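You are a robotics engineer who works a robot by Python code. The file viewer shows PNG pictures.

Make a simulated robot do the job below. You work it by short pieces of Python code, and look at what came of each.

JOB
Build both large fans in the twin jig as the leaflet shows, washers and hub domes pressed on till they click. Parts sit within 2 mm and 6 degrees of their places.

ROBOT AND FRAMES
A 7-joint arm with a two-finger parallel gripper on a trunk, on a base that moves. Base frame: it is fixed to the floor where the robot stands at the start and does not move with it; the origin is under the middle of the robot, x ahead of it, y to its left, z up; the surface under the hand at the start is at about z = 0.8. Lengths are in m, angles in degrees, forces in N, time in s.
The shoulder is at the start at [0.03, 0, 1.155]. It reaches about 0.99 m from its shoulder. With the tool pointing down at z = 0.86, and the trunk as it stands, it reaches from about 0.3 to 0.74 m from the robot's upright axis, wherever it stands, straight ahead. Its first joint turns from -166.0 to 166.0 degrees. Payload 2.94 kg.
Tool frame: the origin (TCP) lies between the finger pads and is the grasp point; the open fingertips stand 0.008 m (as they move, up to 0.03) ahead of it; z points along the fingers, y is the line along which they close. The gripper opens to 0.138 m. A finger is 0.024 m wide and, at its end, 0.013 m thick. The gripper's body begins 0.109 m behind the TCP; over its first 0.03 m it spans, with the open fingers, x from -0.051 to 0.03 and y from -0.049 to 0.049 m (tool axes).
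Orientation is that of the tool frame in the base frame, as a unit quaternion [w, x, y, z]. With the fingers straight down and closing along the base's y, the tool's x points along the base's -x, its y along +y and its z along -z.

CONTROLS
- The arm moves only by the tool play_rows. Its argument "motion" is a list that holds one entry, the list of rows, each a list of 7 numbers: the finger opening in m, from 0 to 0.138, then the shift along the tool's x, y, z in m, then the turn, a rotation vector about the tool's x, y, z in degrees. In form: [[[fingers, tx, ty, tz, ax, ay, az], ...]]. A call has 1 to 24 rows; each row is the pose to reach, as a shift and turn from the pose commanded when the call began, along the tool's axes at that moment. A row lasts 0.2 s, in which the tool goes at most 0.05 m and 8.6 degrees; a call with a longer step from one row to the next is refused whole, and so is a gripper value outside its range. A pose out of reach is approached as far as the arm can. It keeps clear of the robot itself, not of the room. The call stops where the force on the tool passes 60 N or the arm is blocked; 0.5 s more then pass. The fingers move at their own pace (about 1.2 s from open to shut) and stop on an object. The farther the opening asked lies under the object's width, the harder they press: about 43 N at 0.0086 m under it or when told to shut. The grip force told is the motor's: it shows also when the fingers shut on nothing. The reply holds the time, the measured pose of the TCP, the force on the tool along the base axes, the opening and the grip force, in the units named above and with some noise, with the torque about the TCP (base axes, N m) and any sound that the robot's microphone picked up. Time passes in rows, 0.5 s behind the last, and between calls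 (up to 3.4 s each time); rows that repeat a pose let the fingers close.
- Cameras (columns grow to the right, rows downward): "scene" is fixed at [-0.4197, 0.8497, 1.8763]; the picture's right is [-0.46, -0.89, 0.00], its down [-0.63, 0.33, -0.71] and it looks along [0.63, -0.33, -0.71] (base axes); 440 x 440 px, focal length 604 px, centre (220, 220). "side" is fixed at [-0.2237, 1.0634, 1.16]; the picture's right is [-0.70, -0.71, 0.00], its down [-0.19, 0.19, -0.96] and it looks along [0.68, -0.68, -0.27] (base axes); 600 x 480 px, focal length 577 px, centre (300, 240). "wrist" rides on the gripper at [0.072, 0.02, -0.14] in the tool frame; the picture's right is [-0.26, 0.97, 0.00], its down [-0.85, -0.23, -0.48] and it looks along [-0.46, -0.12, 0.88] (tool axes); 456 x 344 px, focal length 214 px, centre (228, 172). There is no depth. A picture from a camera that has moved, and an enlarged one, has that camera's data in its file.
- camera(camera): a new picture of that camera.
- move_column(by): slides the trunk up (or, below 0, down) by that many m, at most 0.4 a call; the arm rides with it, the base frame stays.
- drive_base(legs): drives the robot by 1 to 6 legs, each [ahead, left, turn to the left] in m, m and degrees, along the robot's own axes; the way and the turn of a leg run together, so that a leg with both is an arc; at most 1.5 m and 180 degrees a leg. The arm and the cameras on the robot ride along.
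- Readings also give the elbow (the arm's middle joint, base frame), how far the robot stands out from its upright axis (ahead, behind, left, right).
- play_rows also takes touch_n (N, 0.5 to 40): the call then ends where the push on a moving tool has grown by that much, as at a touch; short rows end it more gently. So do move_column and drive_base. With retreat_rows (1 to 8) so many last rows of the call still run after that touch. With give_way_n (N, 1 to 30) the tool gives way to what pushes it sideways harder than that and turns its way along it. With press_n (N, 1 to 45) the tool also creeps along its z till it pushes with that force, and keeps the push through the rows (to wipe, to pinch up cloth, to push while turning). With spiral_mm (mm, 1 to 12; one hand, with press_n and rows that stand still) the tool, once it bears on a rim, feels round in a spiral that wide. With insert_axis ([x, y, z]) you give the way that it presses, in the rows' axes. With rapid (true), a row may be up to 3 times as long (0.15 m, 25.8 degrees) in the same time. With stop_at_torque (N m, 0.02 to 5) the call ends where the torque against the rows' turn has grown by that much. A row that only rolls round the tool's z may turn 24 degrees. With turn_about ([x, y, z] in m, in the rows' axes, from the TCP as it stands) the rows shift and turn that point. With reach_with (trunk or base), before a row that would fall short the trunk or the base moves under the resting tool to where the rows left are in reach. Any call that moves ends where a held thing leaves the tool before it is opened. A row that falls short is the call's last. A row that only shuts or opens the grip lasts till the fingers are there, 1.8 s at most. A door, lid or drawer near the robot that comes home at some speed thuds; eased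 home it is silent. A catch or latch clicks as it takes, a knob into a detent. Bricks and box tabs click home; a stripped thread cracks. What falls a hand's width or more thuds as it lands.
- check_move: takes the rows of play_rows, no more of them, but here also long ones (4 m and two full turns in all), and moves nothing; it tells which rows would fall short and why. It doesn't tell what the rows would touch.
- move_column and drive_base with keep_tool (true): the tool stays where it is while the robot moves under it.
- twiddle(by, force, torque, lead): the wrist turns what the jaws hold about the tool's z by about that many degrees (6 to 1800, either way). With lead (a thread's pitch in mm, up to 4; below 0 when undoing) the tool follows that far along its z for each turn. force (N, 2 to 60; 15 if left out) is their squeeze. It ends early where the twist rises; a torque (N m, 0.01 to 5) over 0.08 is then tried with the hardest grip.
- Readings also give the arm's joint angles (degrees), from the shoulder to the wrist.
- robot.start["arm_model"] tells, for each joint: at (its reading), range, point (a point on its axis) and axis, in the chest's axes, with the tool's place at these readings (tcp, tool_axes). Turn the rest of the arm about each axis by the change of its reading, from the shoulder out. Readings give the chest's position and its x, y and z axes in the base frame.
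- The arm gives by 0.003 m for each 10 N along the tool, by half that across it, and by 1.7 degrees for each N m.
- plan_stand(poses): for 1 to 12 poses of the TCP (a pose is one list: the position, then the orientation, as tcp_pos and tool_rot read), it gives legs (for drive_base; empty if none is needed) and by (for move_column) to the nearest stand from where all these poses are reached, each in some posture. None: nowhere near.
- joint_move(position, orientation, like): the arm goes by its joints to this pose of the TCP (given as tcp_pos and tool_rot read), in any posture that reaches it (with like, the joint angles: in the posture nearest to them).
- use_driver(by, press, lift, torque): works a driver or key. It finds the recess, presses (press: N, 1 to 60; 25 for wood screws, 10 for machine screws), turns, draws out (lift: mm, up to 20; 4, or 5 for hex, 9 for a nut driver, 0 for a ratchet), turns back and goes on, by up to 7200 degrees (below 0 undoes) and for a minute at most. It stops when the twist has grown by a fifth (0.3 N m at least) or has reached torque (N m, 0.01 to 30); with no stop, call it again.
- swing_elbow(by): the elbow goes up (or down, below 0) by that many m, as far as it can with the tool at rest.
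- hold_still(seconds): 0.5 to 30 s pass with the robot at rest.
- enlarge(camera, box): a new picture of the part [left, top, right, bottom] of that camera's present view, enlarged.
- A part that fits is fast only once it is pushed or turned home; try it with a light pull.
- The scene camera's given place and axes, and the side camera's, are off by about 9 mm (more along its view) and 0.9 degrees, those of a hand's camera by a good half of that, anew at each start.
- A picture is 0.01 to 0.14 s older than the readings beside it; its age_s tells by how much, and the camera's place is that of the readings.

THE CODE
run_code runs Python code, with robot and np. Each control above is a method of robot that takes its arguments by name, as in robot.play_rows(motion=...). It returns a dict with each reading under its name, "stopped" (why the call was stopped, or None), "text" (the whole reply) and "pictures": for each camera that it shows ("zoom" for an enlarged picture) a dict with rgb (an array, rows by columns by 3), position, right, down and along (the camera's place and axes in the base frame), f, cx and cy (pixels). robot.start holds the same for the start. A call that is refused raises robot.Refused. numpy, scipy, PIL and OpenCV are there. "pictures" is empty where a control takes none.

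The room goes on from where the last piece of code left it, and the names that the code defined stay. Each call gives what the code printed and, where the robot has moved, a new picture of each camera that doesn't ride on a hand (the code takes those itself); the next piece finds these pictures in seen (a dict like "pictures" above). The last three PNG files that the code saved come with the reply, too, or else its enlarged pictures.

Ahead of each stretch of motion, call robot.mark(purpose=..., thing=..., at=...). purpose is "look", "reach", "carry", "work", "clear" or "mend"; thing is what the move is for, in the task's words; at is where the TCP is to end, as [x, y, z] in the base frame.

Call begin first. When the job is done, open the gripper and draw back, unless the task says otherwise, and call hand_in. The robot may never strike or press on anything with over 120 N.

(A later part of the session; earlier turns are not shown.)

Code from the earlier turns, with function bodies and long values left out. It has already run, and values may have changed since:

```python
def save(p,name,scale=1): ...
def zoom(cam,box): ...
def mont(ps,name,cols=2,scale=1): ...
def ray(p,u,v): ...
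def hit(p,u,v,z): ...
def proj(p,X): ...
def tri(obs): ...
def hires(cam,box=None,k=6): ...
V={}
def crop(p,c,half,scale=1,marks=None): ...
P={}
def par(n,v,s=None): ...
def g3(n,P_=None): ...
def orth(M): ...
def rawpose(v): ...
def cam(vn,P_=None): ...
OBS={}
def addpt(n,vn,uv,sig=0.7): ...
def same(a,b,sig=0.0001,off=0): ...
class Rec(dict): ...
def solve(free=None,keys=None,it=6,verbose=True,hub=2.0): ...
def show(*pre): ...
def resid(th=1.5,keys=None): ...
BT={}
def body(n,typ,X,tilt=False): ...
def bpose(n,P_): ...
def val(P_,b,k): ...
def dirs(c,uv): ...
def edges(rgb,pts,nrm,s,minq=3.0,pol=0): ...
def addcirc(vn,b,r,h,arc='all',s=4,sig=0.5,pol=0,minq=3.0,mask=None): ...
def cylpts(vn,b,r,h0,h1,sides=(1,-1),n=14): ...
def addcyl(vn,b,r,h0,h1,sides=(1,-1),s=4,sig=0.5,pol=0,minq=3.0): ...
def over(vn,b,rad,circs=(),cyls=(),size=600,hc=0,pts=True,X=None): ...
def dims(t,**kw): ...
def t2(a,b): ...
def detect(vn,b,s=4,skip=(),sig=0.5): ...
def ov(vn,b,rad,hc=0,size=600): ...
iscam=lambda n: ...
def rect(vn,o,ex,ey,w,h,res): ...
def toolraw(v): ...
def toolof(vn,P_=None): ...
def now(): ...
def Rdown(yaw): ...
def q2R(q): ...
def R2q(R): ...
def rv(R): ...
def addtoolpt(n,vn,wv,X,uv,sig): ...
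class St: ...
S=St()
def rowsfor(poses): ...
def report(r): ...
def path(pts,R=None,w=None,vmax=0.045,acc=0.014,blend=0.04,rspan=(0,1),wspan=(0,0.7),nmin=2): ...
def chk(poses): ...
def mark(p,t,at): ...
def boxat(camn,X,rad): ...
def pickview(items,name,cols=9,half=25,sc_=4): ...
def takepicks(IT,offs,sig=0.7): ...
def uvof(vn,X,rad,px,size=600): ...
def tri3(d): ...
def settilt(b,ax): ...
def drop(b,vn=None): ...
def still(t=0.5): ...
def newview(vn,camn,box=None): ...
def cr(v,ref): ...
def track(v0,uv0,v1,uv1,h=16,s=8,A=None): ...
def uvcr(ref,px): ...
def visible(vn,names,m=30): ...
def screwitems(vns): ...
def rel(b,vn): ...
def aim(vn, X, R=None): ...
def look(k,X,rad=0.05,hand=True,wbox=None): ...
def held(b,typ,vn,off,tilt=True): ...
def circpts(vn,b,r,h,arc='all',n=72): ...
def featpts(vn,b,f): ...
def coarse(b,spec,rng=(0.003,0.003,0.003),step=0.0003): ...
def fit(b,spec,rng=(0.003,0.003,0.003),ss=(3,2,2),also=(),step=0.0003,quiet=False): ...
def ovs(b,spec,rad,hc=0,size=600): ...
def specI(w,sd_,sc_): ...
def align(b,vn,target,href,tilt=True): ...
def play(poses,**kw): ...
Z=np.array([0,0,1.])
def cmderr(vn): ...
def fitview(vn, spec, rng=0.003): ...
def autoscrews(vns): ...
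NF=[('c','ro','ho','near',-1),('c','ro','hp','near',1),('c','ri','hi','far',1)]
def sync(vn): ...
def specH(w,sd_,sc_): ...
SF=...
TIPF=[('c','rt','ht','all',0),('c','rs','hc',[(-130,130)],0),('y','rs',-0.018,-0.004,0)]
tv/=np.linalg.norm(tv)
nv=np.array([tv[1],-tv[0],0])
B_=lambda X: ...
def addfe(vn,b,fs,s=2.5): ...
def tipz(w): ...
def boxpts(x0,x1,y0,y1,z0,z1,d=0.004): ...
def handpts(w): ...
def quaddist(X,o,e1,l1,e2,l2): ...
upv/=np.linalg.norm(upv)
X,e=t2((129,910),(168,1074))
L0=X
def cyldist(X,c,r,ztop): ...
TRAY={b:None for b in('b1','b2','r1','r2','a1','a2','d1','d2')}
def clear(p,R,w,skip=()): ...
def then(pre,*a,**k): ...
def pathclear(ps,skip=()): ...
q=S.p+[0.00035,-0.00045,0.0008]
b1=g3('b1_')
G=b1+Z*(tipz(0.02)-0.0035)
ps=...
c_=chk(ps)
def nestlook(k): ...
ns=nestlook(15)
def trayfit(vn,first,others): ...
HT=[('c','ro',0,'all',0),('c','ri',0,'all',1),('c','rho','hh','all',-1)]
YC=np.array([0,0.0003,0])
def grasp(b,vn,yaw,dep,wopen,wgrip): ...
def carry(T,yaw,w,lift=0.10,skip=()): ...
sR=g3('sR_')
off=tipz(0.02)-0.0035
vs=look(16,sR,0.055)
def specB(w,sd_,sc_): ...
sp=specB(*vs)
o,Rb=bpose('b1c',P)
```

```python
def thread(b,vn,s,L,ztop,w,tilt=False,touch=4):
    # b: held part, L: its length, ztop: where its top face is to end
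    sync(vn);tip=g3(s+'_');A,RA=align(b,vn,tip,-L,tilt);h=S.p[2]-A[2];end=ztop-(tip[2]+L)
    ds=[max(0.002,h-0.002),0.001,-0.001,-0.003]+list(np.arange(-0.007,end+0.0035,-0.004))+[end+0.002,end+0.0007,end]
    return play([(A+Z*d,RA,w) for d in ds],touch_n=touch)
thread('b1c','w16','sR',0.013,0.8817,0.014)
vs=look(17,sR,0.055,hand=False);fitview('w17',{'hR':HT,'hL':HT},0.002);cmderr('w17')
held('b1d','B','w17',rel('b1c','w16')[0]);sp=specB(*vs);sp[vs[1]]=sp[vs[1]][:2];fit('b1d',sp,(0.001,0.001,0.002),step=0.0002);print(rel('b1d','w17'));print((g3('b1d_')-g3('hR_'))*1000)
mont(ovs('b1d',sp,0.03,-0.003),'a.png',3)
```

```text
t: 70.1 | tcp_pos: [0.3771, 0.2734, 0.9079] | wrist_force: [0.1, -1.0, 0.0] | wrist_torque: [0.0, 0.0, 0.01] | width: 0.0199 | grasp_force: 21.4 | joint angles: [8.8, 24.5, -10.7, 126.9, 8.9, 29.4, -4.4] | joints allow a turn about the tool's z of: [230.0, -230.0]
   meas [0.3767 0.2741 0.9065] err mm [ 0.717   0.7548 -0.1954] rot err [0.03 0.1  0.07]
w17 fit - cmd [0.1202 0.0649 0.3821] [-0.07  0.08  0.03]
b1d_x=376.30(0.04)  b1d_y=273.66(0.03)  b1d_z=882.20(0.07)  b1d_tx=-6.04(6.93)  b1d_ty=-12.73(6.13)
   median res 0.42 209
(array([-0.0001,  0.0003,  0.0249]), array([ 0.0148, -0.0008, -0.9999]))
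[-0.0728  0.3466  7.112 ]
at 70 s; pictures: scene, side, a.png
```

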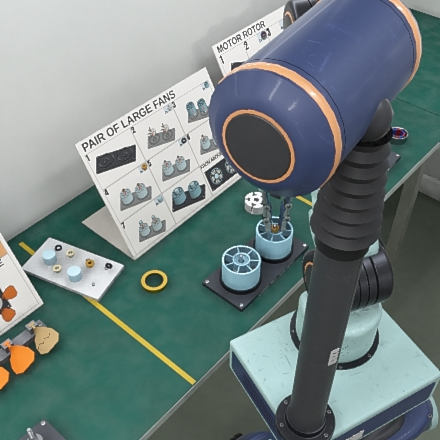

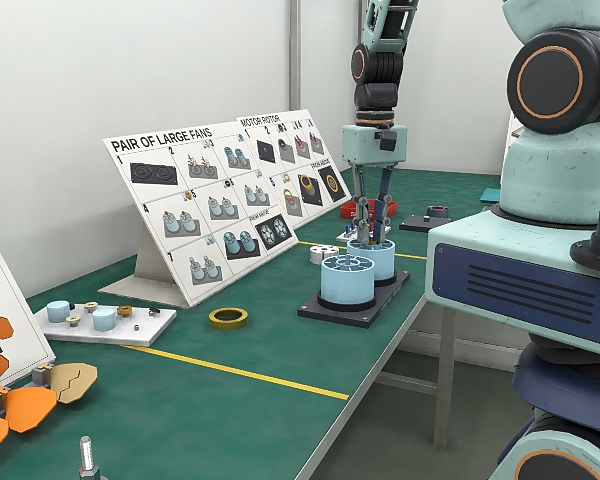

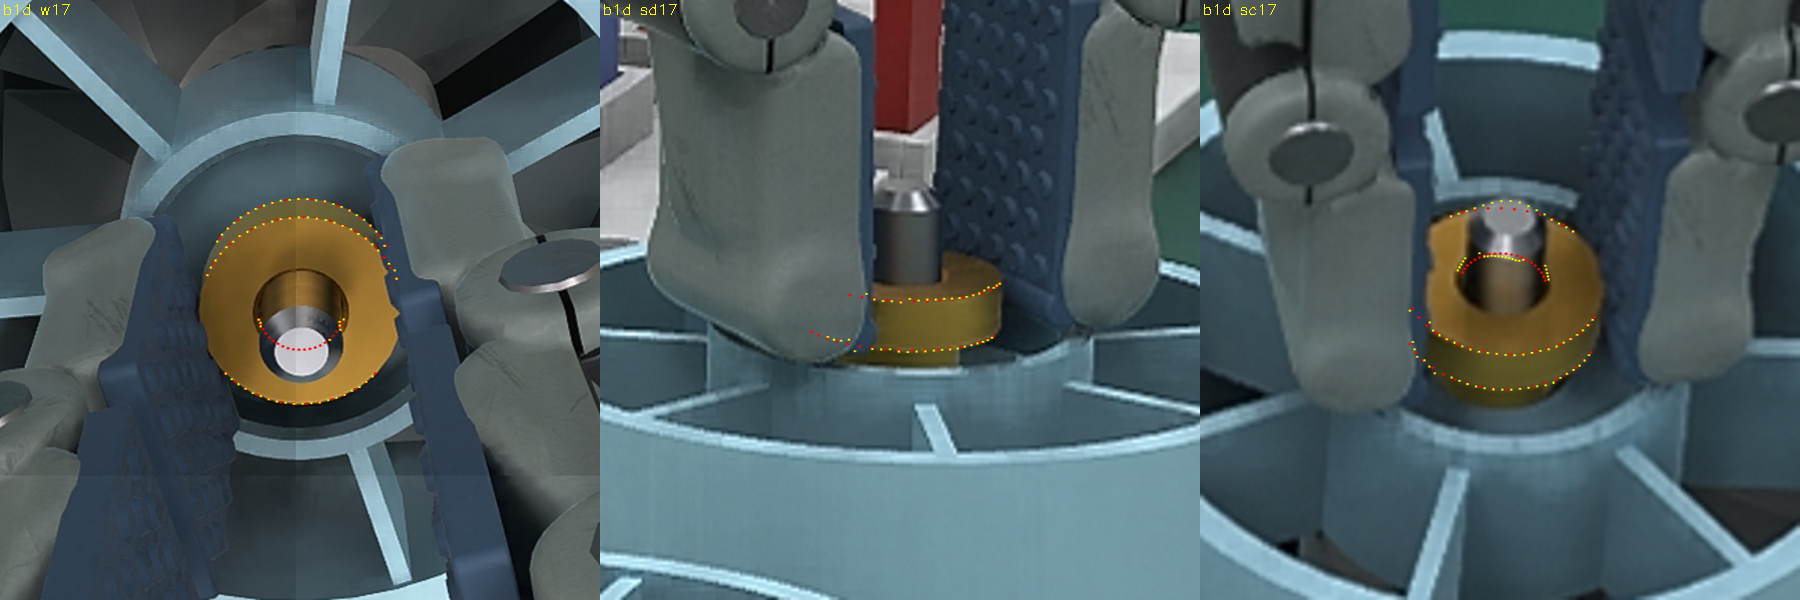

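```python
sync('w17');q=S.p-Z*0.0006
mark('clear','brass bush on the right shaft',S.p+Z*0.04)
play([(q,S.R,0.014),(q,S.R,0.026)])
vs=look(18,sR,0.055,hand=False);fitview('w18',{'hR':HT,'hL':HT},0.002);cmderr('w18')
body('bR','B',g3('hR_')+Z*0.001);sp={vs[0]:[('c','ro',0,[(-70,70),(130,230)],0),('c','ro','hf',[(-60,60)],0)],vs[2]:[('c','ro',0,[(-100,100)],0)]}
fit('bR',sp,(0.001,0.001,0.006),step=0.0002);print((g3('bR_')-g3('hR_'))*1000)
ims=ovs('bR',sp,0.03)+[over(vs[1],'bR',0.03)]
c6=cam('w6');u=proj(c6,g3('b2_'))
dims('Q',rt=2.2,r=3.5,hc=-1.3,rp=5.5,hs=-3.5)
for b,a in(('p1',((2*264,2*778),(2*361,2*920))),('p2',((2*320,2*802),(2*451.5,2*936)))):
    X,e=tri([(cam('sc0'),*a[0]),(cam('sd0'),*a[1])]);print(X,e);body(b,'Q',X)
QC=[('rt',0),('r','hc')]
ims+=[over(v,'p1',0.02,QC+[('rp','hs')]) for v in('w6','w11','sd0')]+[over(v,'p2',0.02,QC) for v in('w15','sc0','sd0')]
mont(ims,'a.png',3)
```

```text
t: 70.7 | tcp_pos: [0.3771, 0.2735, 0.9079] | wrist_force: [-0.9, 0.4, -0.4] | wrist_torque: [-0.01, -0.01, 0.05] | width: 0.0261 | grasp_force: 0.1 | joint angles: [8.8, 24.5, -10.7, 126.9, 8.9, 29.3, -4.4] | joints allow a turn about the tool's z of: [230.0, -230.0]
   meas [0.3767 0.2742 0.9065] err mm [0.5999 0.7211 0.0138] rot err [0.04 0.09 0.07]
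w18 fit - cmd [-0.1392  0.036   0.1685] [-0.05  0.06  0.03]
bR_x=376.29(0.07)  bR_y=273.61(0.05)  bR_z=876.08(0.19)
   median res 0.25 112
[-0.0854  0.2992  0.9915]
[0.5442 0.6701 0.8228] [0.00042844407922258324, 0.0004284440792224425]
[0.5073 0.6403 0.8159] [0.000981156434706144, 0.0009811564347060988]
at 71 s; pictures: scene, side, a.png
```

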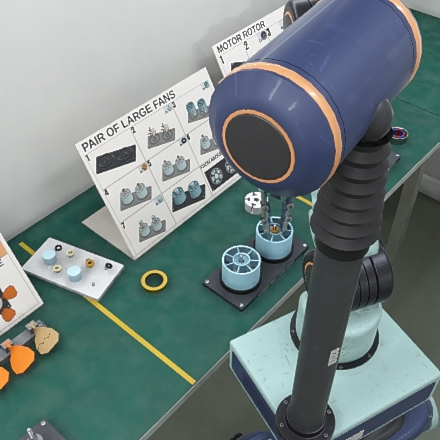

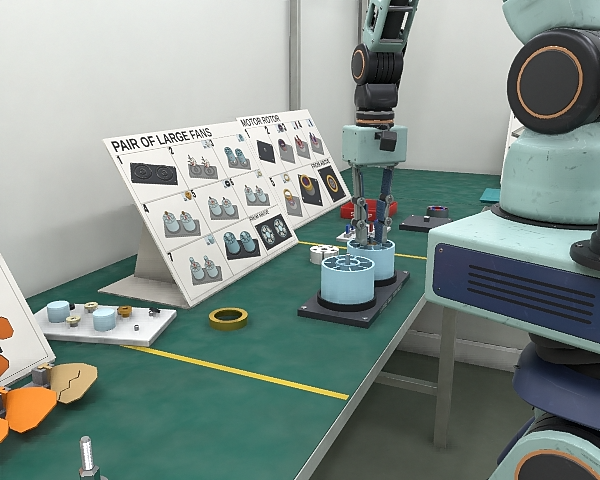

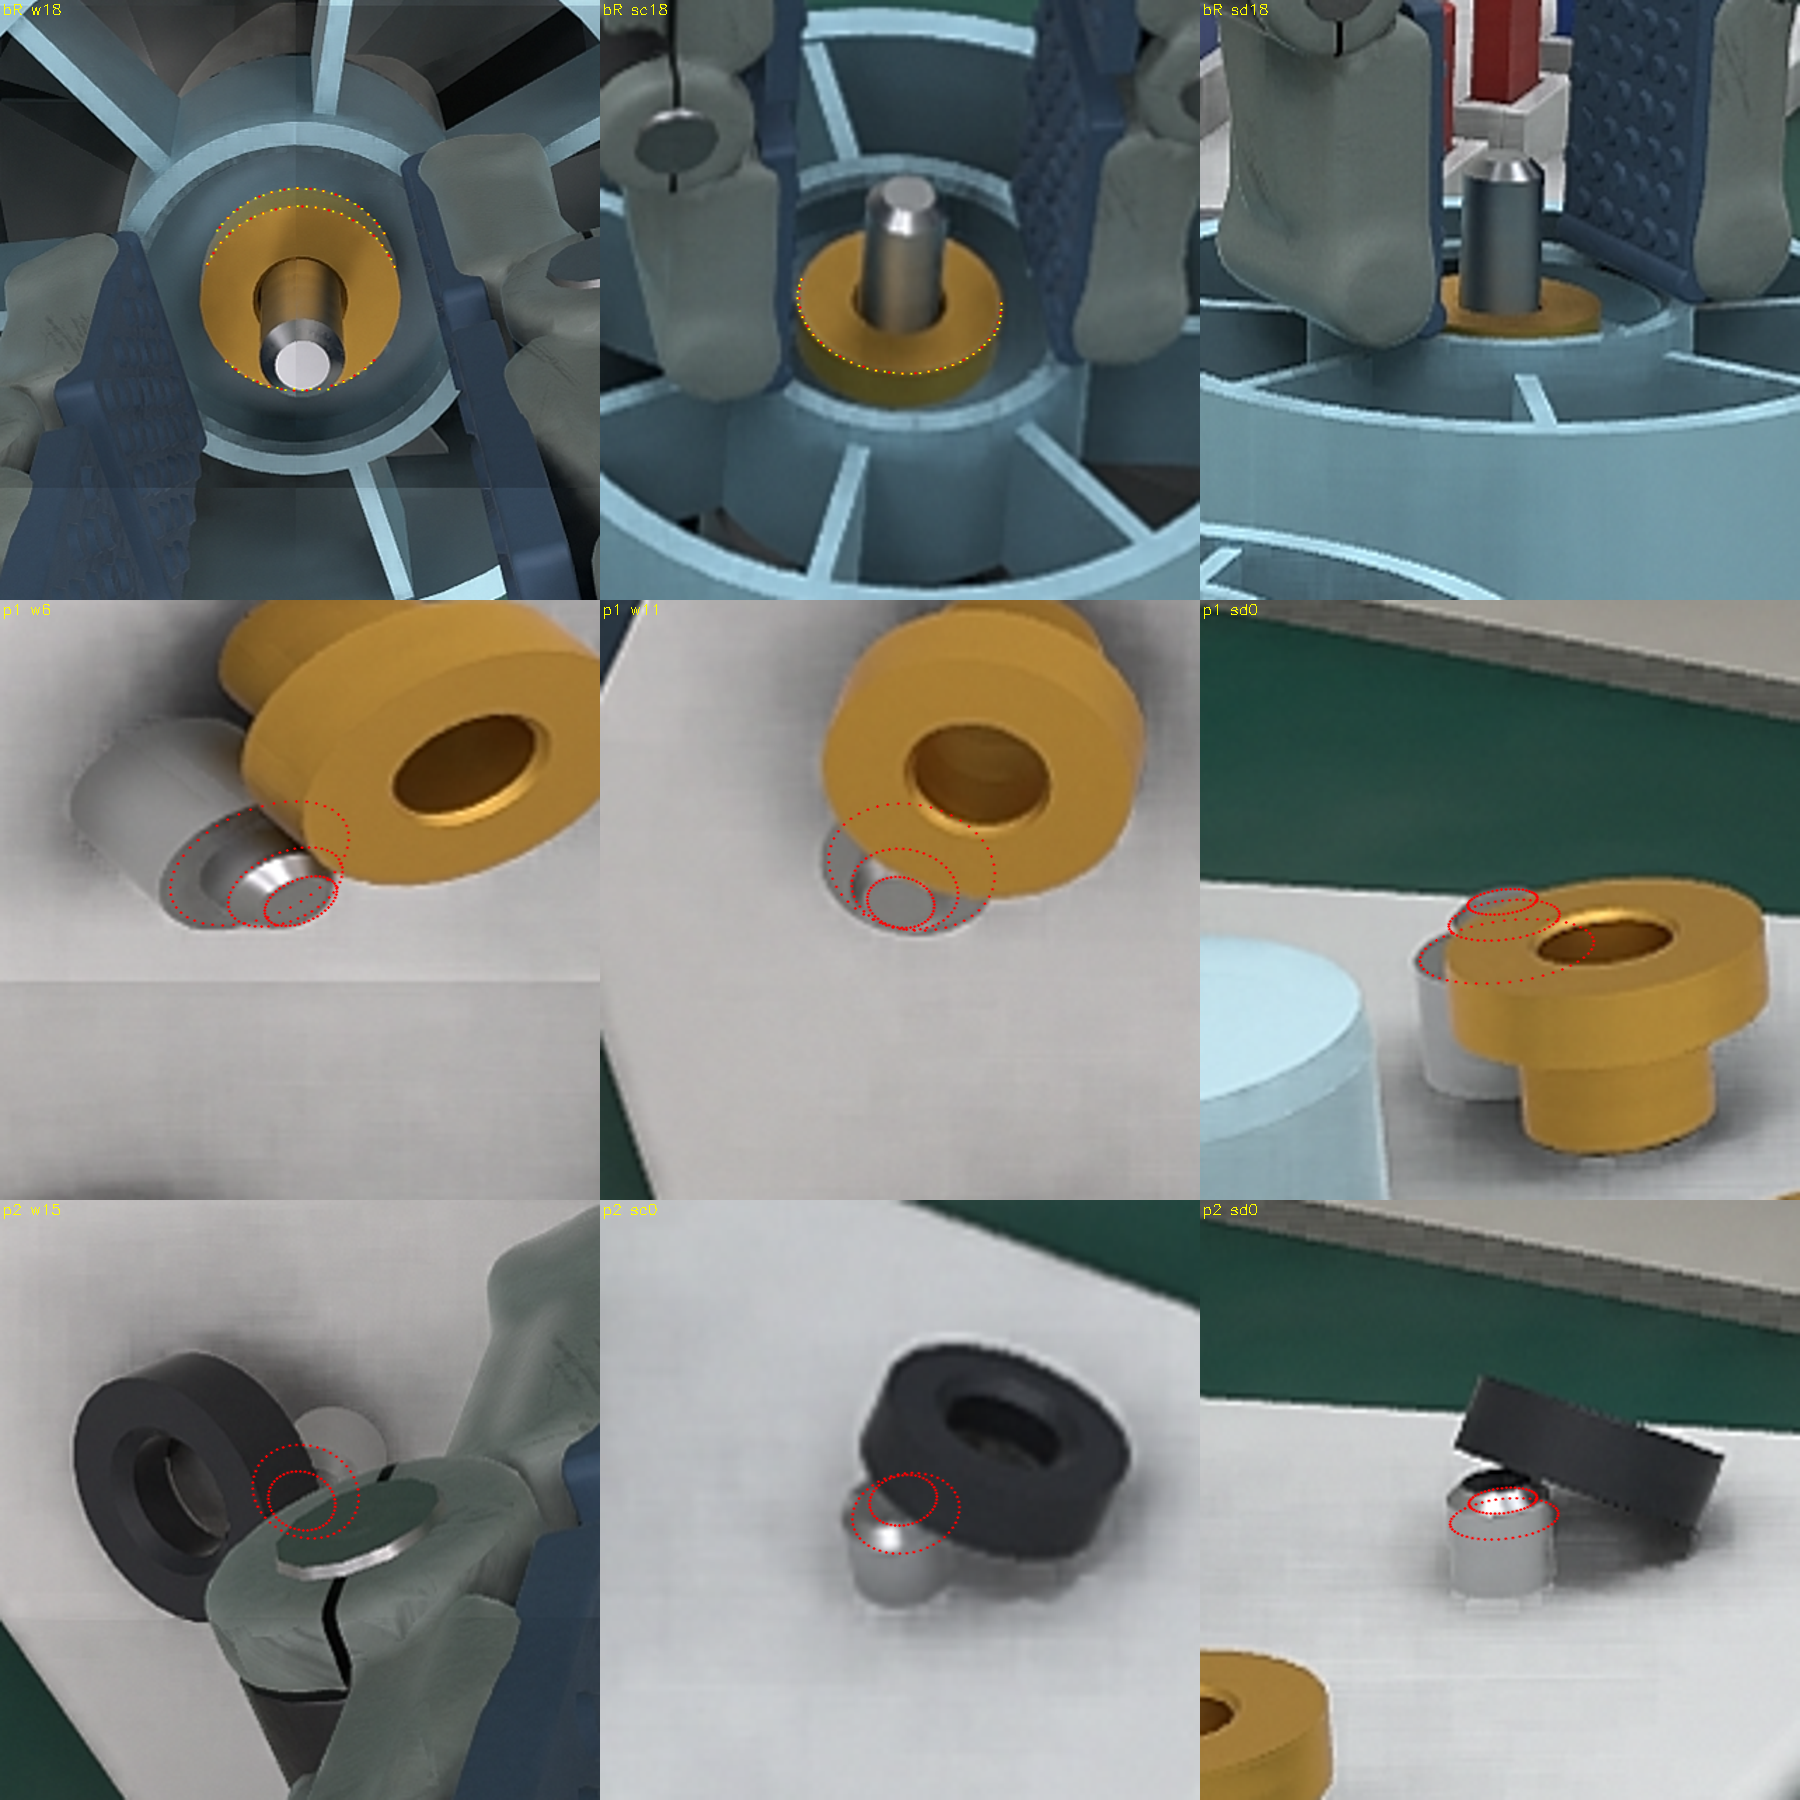

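```python
dims('Q',ro=3.4,r=3.4);P['p1_z']=0.823;TRAY['p1']=None
P['p2_z']=0.8175;X=hit(cam('sd0'),2*451.3,2*934,0.8175);P['p2_x'],P['p2_y']=X[:2]
fit('p2',{'sd0':[('c','r','hc','near',0),('y','r',-0.005,-0.002,0),('c','rt',0,'near',0)],'sc0':[('y','r',-0.005,-0.002,0),('c','r','hc','near',0)],'w15':[('c','r',-0.0065,[(-60,60)],0)]},(0.003,0.003,0.001),step=0.0002)
mont([over(v,'p2',0.02,QC) for v in('w15','sc0','sd0')],'c.png',3)
drop('p2')
b2=g3('b2_');R=Rdown(-20);XO=np.array([0.002,0,0])
G=b2+Z*(tipz(0.02)-0.0035)-R@XO
print(clear(G,R,0.026,['b2']),clear(G,R,0.02,['b2']))
def reach(b,G,yaw,w,up=0.05,hov=0.02,what=''):
    mark('reach',what,G)
    R=Rdown(yaw) if np.isscalar(yaw) else yaw
    pre=[(S.p+Z*0.003,S.R,S.w)]
    ps=then(pre,[S.p+Z*up,G+Z*0.085,G+Z*hov],R,w,acc=0.009,vmax=0.04,blend=0.025,rspan=(0.15,0.85),wspan=(0.2,0.7))
    a=ps[-2][0]*0.3+ps[-1][0]*0.7;ps=ps[:-1]+[(a,ps[-1][1],w),ps[-1],ps[-1]]
    pc=pathclear(ps,[b]);print(len(ps),pc);assert pc[0][0][1]>2.5;c_=chk(ps);assert 'every row' in c_,c_
    return play(ps)
sync('w18')
reach('b2',G,-20,0.026,what='brass bush for the left fan')
vs=look(19,b2,0.05);autoscrews(vs[1:]);trayfit('w19','b2',['r1'])
save(V['w19'],'a.png',0.5)
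mont(ovs('b2',{v:SF['B'] for v in vs},0.045),'b.png',3)
```

```text
p2_x=505.48(0.05)  p2_y=641.64(0.04)  p2_z=818.45(0.06)
   median res 0.96 159
[('d1 finger', 4.2), ('p1 finger', 4.9), ('r1 finger', 8.9), ('d1 knuckle', 10.6)] [('p1 finger', 1.9), ('d1 finger', 5.5), ('d1 knuckle', 11.0), ('r1 finger', 11.9)]
21 [(('d1 finger', 7.0), 19), (('d1 finger', 7.0), 20), (('d1 finger', 8.1), 18)]
t: 75.1 | tcp_pos: [0.5323, 0.6696, 0.8676] | wrist_force: [-0.1, -1.0, -0.1] | wrist_torque: [0.02, 0.02, -0.01] | width: 0.0261 | grasp_force: 0.2 | joint angles: [-32.4, 52.0, -6.3, 80.4, 6.4, 48.1, 44.3] | joints allow a turn about the tool's z of: [160.0, -250.0]
   meas [0.5337 0.6701 0.8667] err mm [ 0.8656  0.817  -2.5428] rot err [-0.2   0.1  -0.21]
screws 0
w19 fit - cmd [ 0.8098  0.068  -1.974 ] [-0.23  0.11 -0.13]
(array([ 0.0027, -0.0002,  0.0432]), array([ 0.0005, -0.0044, -1.    ]))
('c', 'r1', 'ro', 'hb', 'w19') 30 (1.43, 1.43)
at 75 s; pictures: scene, side, c.png, a.png, b.png
```

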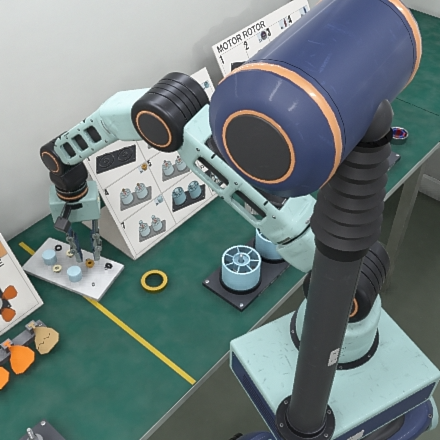

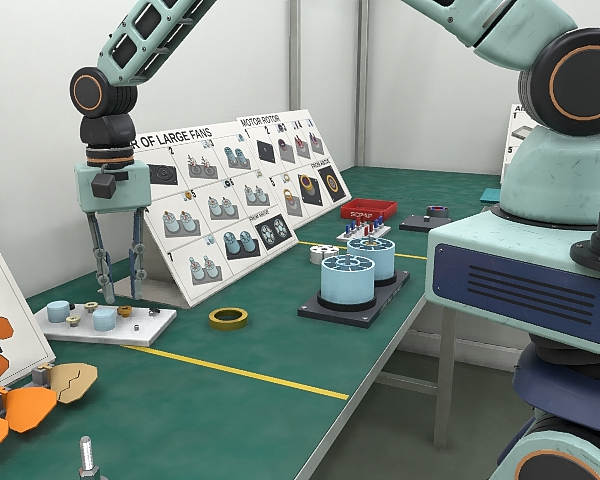

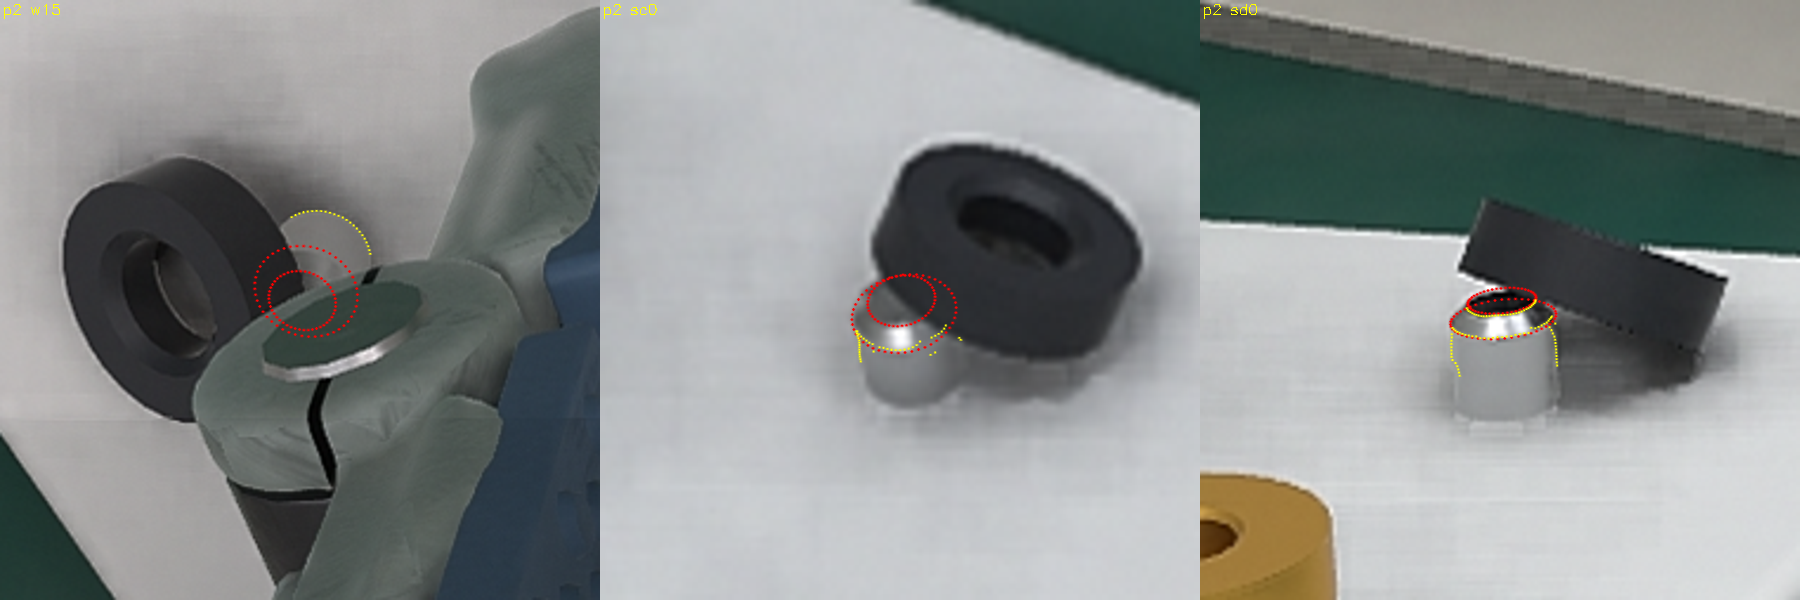

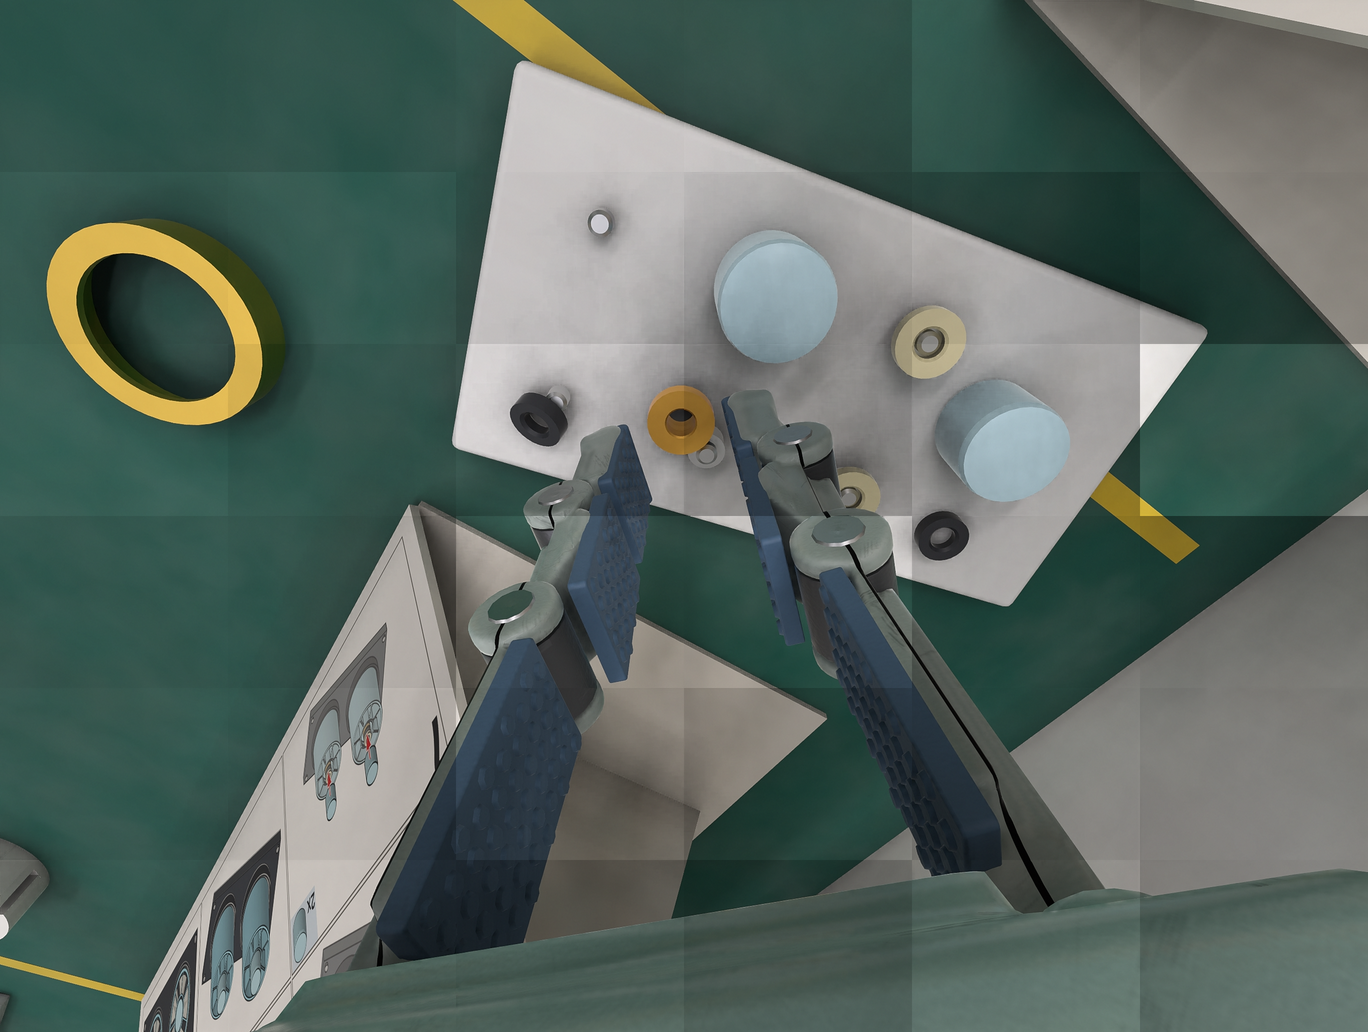

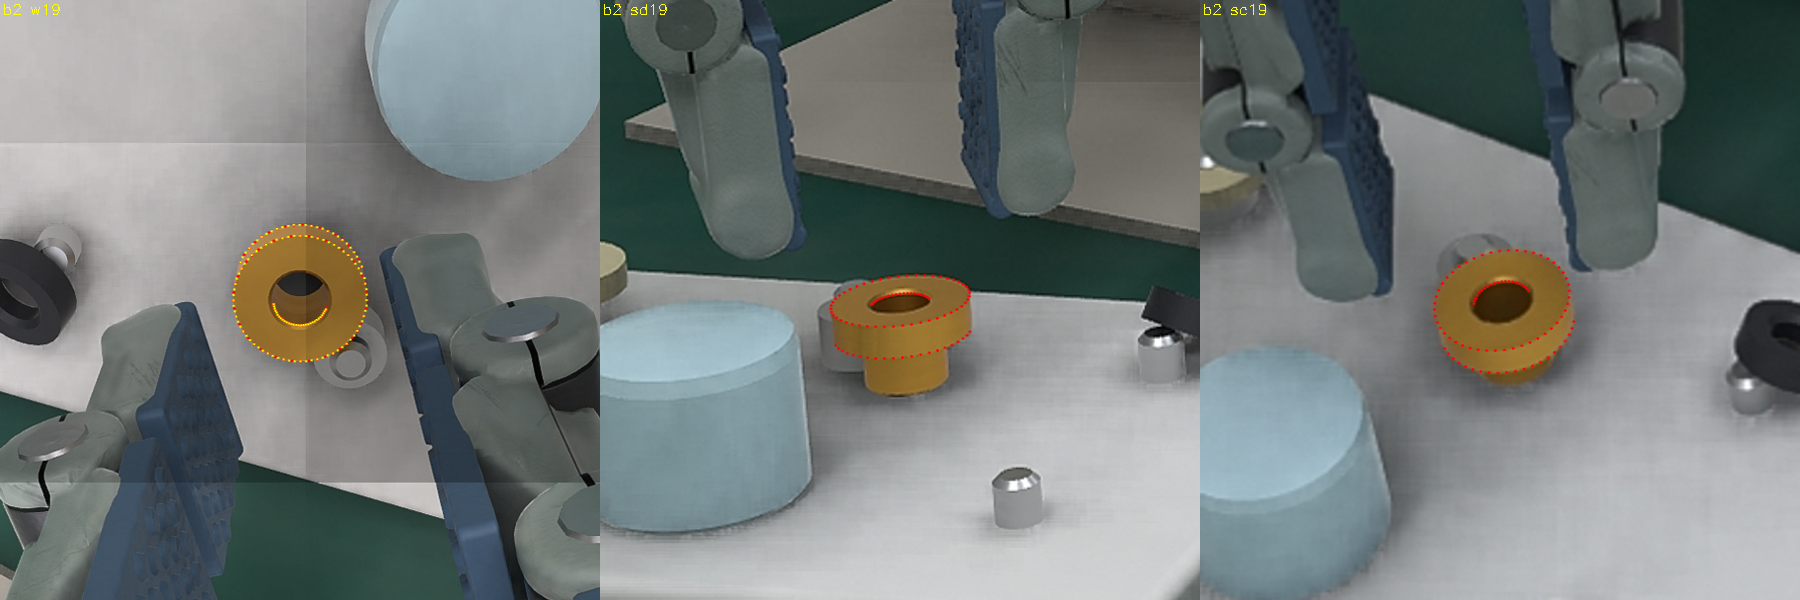

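```python
drop('r1','w19');trayfit('w19','b2',['d1','a1','r2','d2']);sync('w19')
def grasp(b,vn,yaw,dep,wopen,wgrip,xo=0):
    d=2*P[BT[b]+'.ro'];R=Rdown(yaw)
    G,Rg=aim(vn,g3(b+'_')+Z*(tipz(d)-dep)-R@(YC+[xo,0,0]),R);dz=S.p[2]-G[2]
    ps=[(G+Z*dz*f,Rg,wopen) for f in(0.85,0.5,0.2,0.05,0)]
    r=play(ps+[(G,Rg,wgrip),(G,Rg,wgrip)])
    assert d-0.004<r['width']<d+0.002 and r['grasp_force']>8
grasp('b2','w19',-20,0.0035,0.026,0.014,0.002)
TRAY.pop('b2')
sL=g3('sL_');off=tipz(0.02)-0.0035
T=sL+Z*(0.003+0.013+off)-Rdown(-20)@(XO+YC)
mark('carry','brass bush onto the left shaft',[T[0],T[1],0.882+off])
carry(T,-20,0.014)
vs=look(20,sL,0.055);autoscrews(vs[1:]);fitview('w20',{'hL':HT,'hR':HT},0.002);cmderr('w20')
held('b2c','B','w20',[0.002,0.0003,off])
sp=specB(*vs);fit('b2c',sp,(0.002,0.002,0.002),step=0.0002);print(rel('b2c','w20'))
o,Rb=bpose('b2c',P);print('foot - shaft',(o-Rb[:,2]*0.013-g3('sL_'))*1000)
mont(ovs('b2c',sp,0.03,-0.008),'a.png',3);save(V['w20'],'b.png',0.5)
```

```text
w19 fit - cmd [ 0.6277  0.2038 -1.6096] [-0.27 -0.01 -0.09]
(array([ 0.0026, -0.0002,  0.0435]), array([-0.0017, -0.0044, -1.    ]))
t: 76.9 | tcp_pos: [0.5326, 0.6681, 0.8496] | wrist_force: [-0.4, -0.7, 0.4] | mean force: [-0.07, -0.15, 0.26] | wrist_torque: [-0.02, 0.0, -0.01] | width: 0.0192 | grasp_force: 21.1 | joint angles: [-32.0, 53.4, -5.9, 81.1, 6.7, 45.7, 43.9] | joints allow a turn about the tool's z of: [160.0, -250.0]
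   meas [0.532  0.6681 0.8501] err mm [-0.7286 -0.9015  0.7764] rot err [-0.2  -0.02 -0.27]
20 [(('d1 finger', 13.4), 0), (('d1 finger', 34.3), 1), (('L1 knuckle', 50.7), 2)]
t: 81.1 | tcp_pos: [0.3368, 0.3845, 0.9356] | wrist_force: [0.3, -0.2, -0.7] | wrist_torque: [0.03, 0.03, 0.0] | width: 0.0192 | grasp_force: 20.6 | joint angles: [-10.5, 14.1, -12.2, 137.2, 5.7, 29.2, 13.6] | joints allow a turn about the tool's z of: [210.0, -250.0]
   meas [0.3369 0.386  0.9338] err mm [0.88   0.4785 1.4329] rot err [-0.2  -0.03  0.01]
screws 0
w20 fit - cmd [0.6241 0.2113 1.2656] [-0.23 -0.02 -0.  ]
b2c_x=334.99(0.03)  b2c_y=386.58(0.03)  b2c_z=908.16(0.05)  b2c_tx=-8.38(4.78)  b2c_ty=6.52(4.28)
   median res 0.45 287
(array([0.0019, 0.0003, 0.0254]), array([-0.0049,  0.0065, -1.    ]))
foot - shaft [ 0.6376 -0.0349  3.946 ]
at 81 s; pictures: scene, side, a.png, b.png
```

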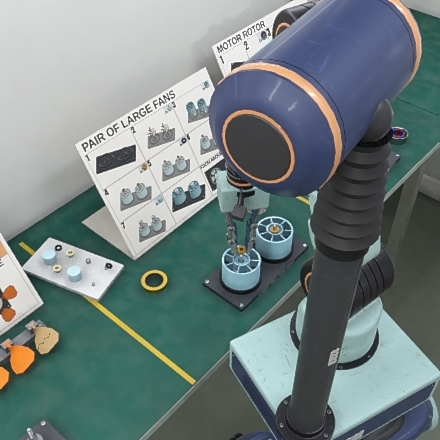

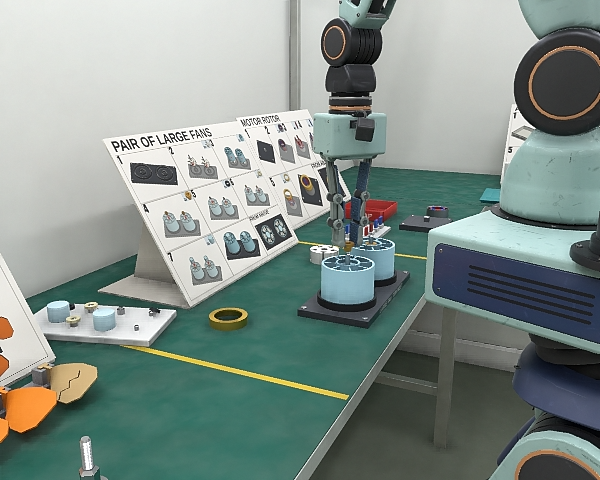

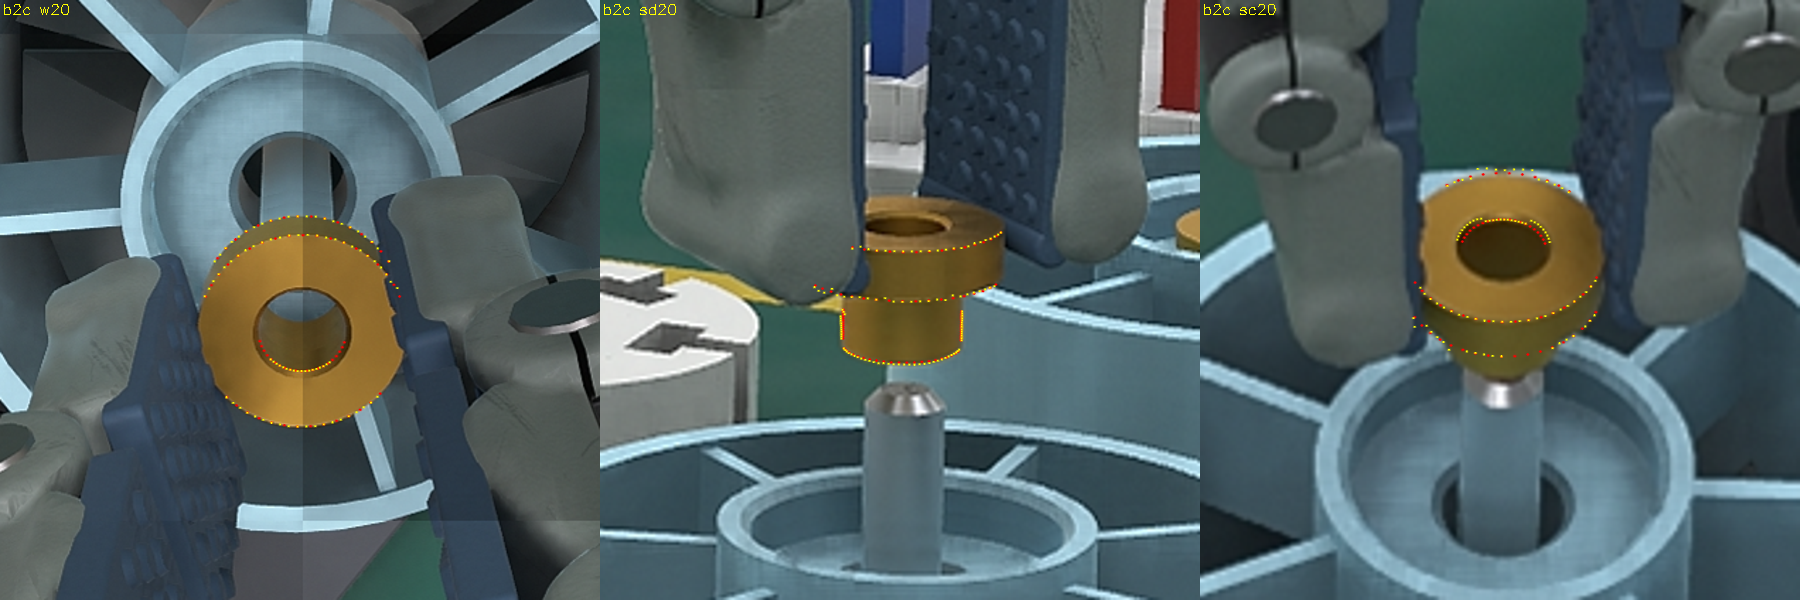

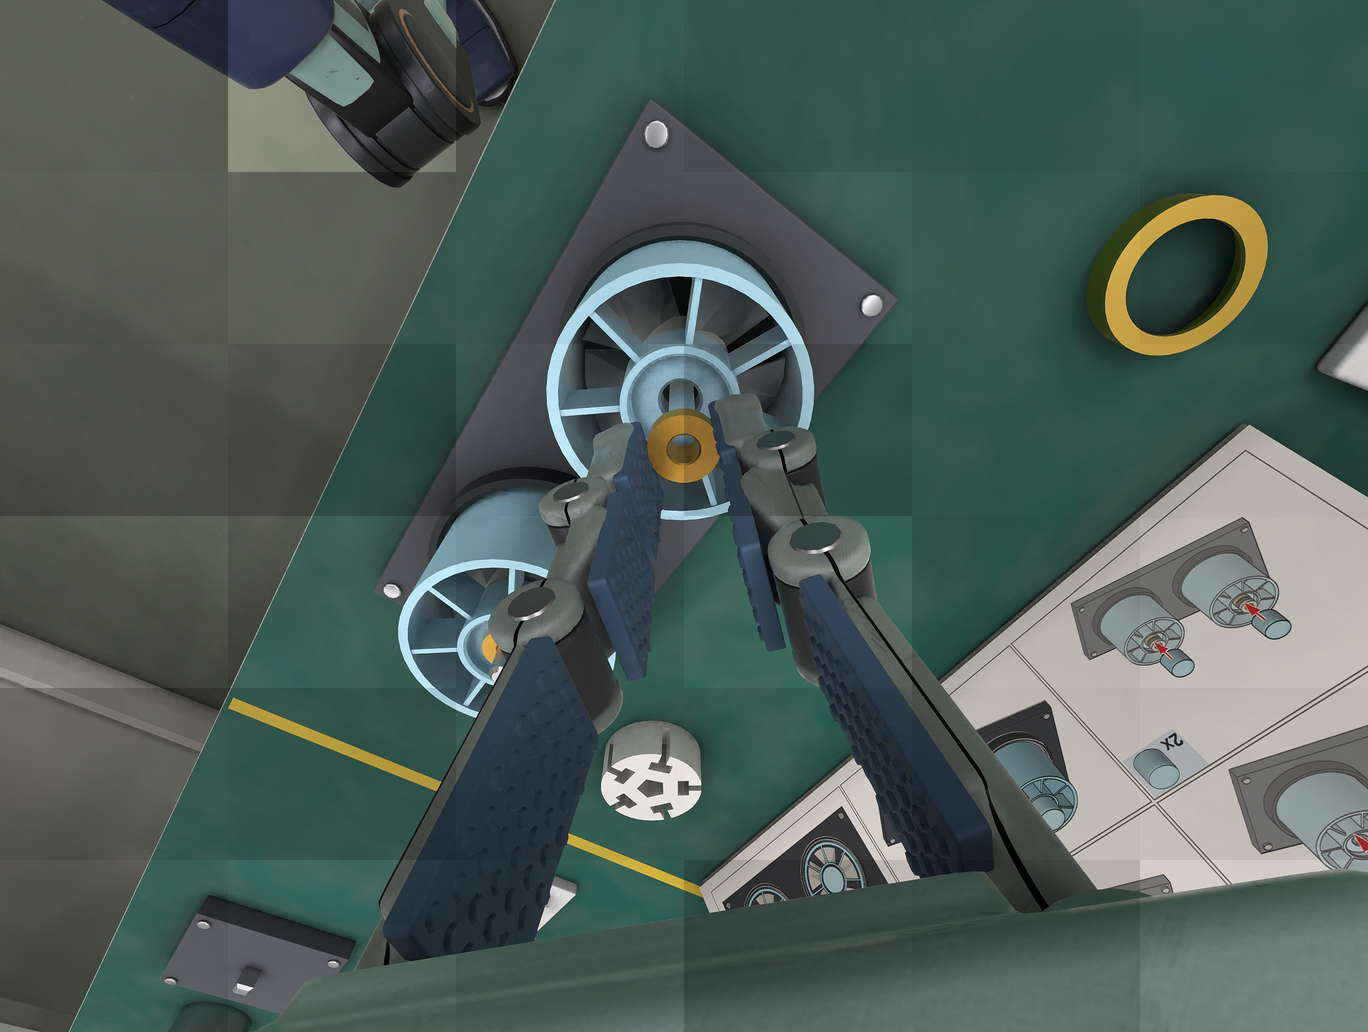

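```python
body('tg','I',np.r_[(0.5*g3('sL_')+0.5*g3('hL_'))[:2],P['sL_z']])
r=thread('b2c','w20','tg',0.013,0.8811,0.014,touch=5)
vs=look(21,sL,0.055,hand=False);fitview('w21',{'hR':HT,'nL':NF[:2],'nR':NF[:2],'hL':HT},0.002);cmderr('w21')
held('b2d','B','w21',rel('b2c','w20')[0]);sp=specB(*vs)
for v in vs: sp[v]=sp[v][:2]
fit('b2d',sp,(0.001,0.001,0.002),step=0.0002);print(rel('b2d','w21'));print((g3('b2d_')-g3('hL_'))*1000)
mont(ovs('b2d',sp,0.03,-0.003),'a.png',3)
```

```text
t: 83.7 | tcp_pos: [0.3344, 0.3846, 0.907] | wrist_force: [0.2, 0.1, 2.9] | wrist_torque: [0.03, 0.01, 0.01] | width: 0.0192 | grasp_force: 21.0 | joint angles: [-8.8, 18.5, -10.7, 138.0, 8.0, 23.9, 11.3] | joints allow a turn about the tool's z of: [220.0, -250.0]
   meas [0.3352 0.3837 0.9078] err mm [-0.5784 -2.0511  1.2834] rot err [-0.14 -0.03 -0.06]
w21 fit - cmd [-0.502  -0.6127 -0.3596] [-0.25 -0.06 -0.09]
b2d_x=333.47(0.04)  b2d_y=385.98(0.04)  b2d_z=880.95(0.07)  b2d_tx=-8.02(6.88)  b2d_ty=-3.11(6.06)
   median res 0.35 178
(array([0.002 , 0.0003, 0.0252]), array([ 0.0033,  0.0028, -1.    ]))
[-0.2406 -0.4335  5.8355]
at 84 s; pictures: scene, side, a.png
```

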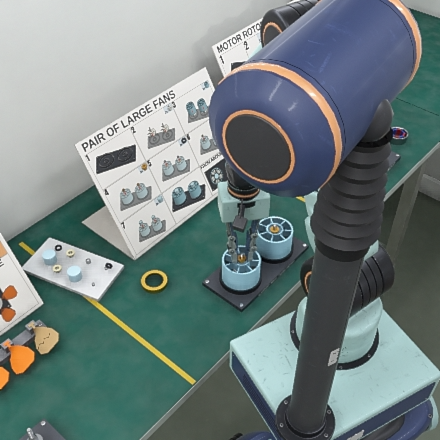

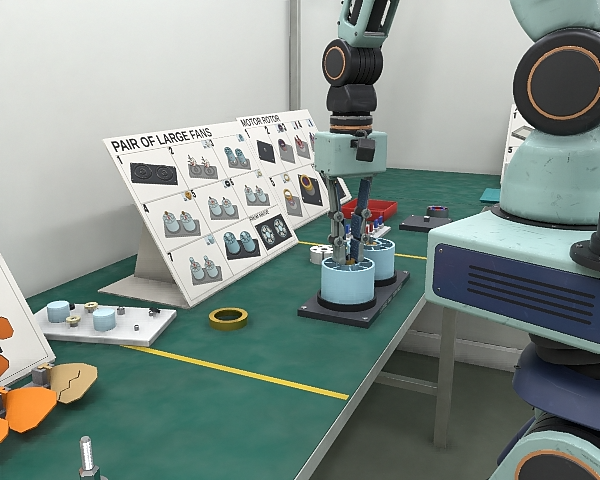

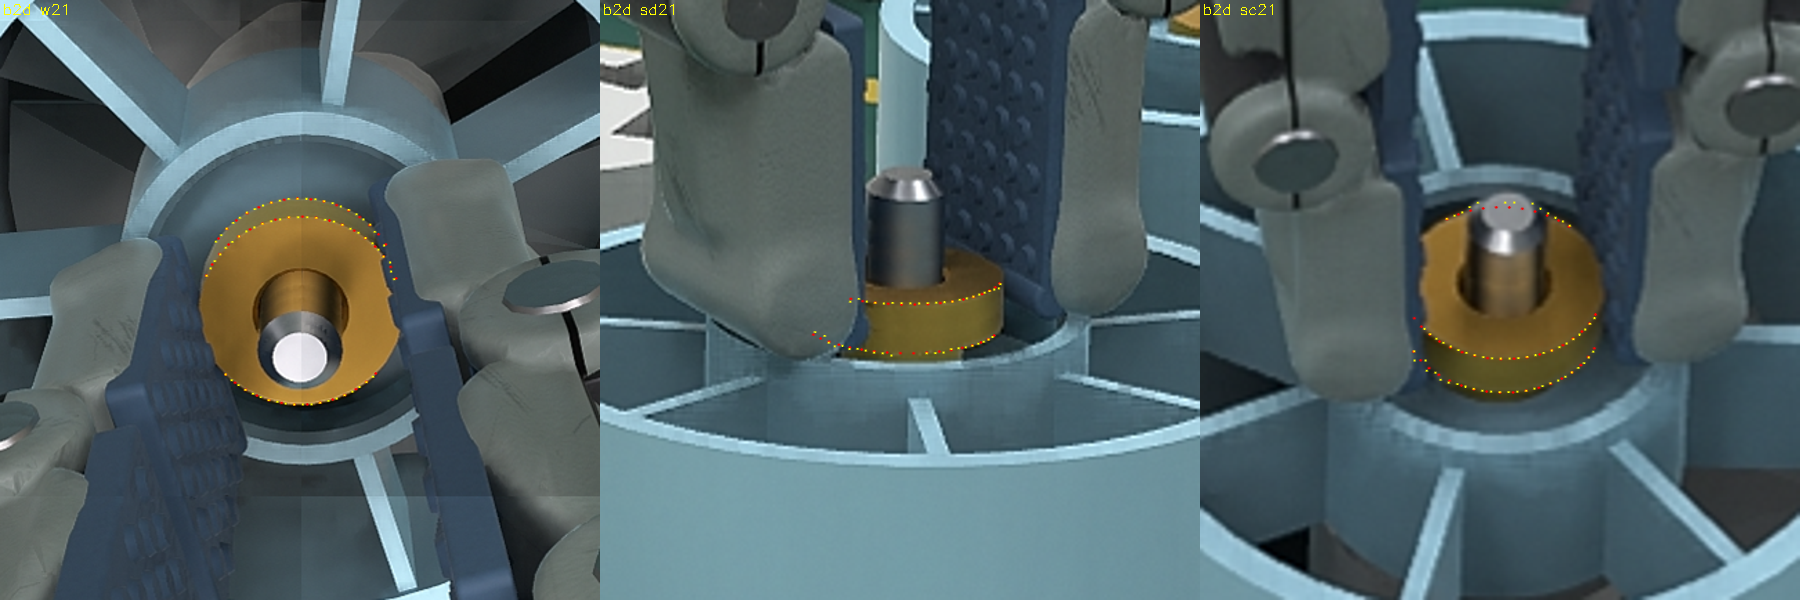

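```python
sync('w21');q=S.p+[0.0004,0.0005,0.0006]
mark('clear','brass bush on the left shaft',S.p+Z*0.04)
play([(q,S.R,0.014),(q,S.R,0.026)])
vs=look(22,sL,0.055,hand=False);fitview('w22',{'hR':HT,'nL':NF[:2],'nR':NF[:2]},0.002);cmderr('w22')
def renew(old,new,typ=None):
    body(new,BT[old],g3(old+'_'))
def refit_nest(k,side,vs,shaft=True):
    h='h'+side;s='s'+side
    for b in(h,s): drop(b)
    same(h+'_z','iR_z',0.00005,-0.016);same(s+'_z','iR_z',0.00005)
    fit(h,{v:HT for v in vs},(0.001,0.001,0),step=0.0001)
    fit(s,{v:TIPF[:2] if v[0]=='w' else [('c','rs','hc','near',0),('y','rs',-0.005,-0.002,0)] for v in vs},(0.001,0.001,0),step=0.0001)
    print('housing-nest',(g3(h+'_')-g3('n'+side+'_'))*1000,'shaft-nest',(g3(s+'_')-g3('n'+side+'_'))*1000)
refit_nest(22,'L',vs)
body('bL','B',g3('hL_')+Z*0.001);sp={vs[0]:[('c','ro',0,[(-70,70),(130,230)],0),('c','ro','hf',[(-60,60)],0)],vs[2]:[('c','ro',0,[(-100,100)],0)]}
fit('bL',sp,(0.001,0.001,0.006),step=0.0002);print((g3('bL_')-g3('hL_'))*1000)
ims=ovs('bL',sp,0.03)+[over(vs[1],'bL',0.03)]
newview('sd22t','side',boxat('side',[g3('r1_'),g3('d2_')],0.03));newview('sc22t','scene',boxat('scene',[g3('r1_'),g3('d2_')],0.03))
RF=[('c','ro',0,'far',1),('c','ro','hb','near',1)]
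sp={'w19':RF,'w13':RF,'w6':RF,'w8':RF,'sc22t':RF,'sd22t':[('y','ro',-0.0045,-0.0005,1)]}
fit('r1',sp,None);ax=bpose('r1',P)[1][:,2];print(ax,np.degrees(np.arccos(ax[2])),np.degrees(np.arctan2(ax[1],ax[0])))
mont(ims+ovs('r1',sp,0.02),'a.png',3)
```

```text
t: 84.4 | tcp_pos: [0.3364, 0.3869, 0.9074] | wrist_force: [0.4, 0.1, 0.1] | wrist_torque: [0.03, -0.02, 0.01] | width: 0.0253 | grasp_force: 0.1 | joint angles: [-9.0, 18.5, -10.7, 137.9, 8.0, 24.1, 11.6] | joints allow a turn about the tool's z of: [220.0, -250.0]
   meas [0.3353 0.3871 0.9068] err mm [-0.3948  1.4338 -0.0127] rot err [-0.17  0.04 -0.12]
w22 fit - cmd [ 0.0274  0.6215 -0.2485] [-0.2  -0.   -0.05]
hL_x=333.82(0.02)  hL_y=386.66(0.02)  hL_z=875.12(0.03)
   median res 0.29 488
sL_x=334.43(0.03)  sL_y=386.59(0.02)  sL_z=891.16(0.03)
   median res 0.26 240
housing-nest [-0.956   0.2309 54.0801] shaft-nest [-0.3478  0.1533 70.1202]
bL_x=334.13(0.07)  bL_y=386.70(0.05)  bL_z=876.21(0.21)
   median res 0.24 112
[0.3061 0.0341 1.0937]
r1_x=507.10(0.03)  r1_y=632.55(0.02)  r1_z=819.70(0.03)  r1_tx=536.11(4.69)  r1_ty=62.38(5.23)
   median res 0.4 428
[ 0.0594 -0.5105  0.8578] 30.92405680326682 -83.36332870880878
at 84 s; pictures: scene, side, a.png
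```

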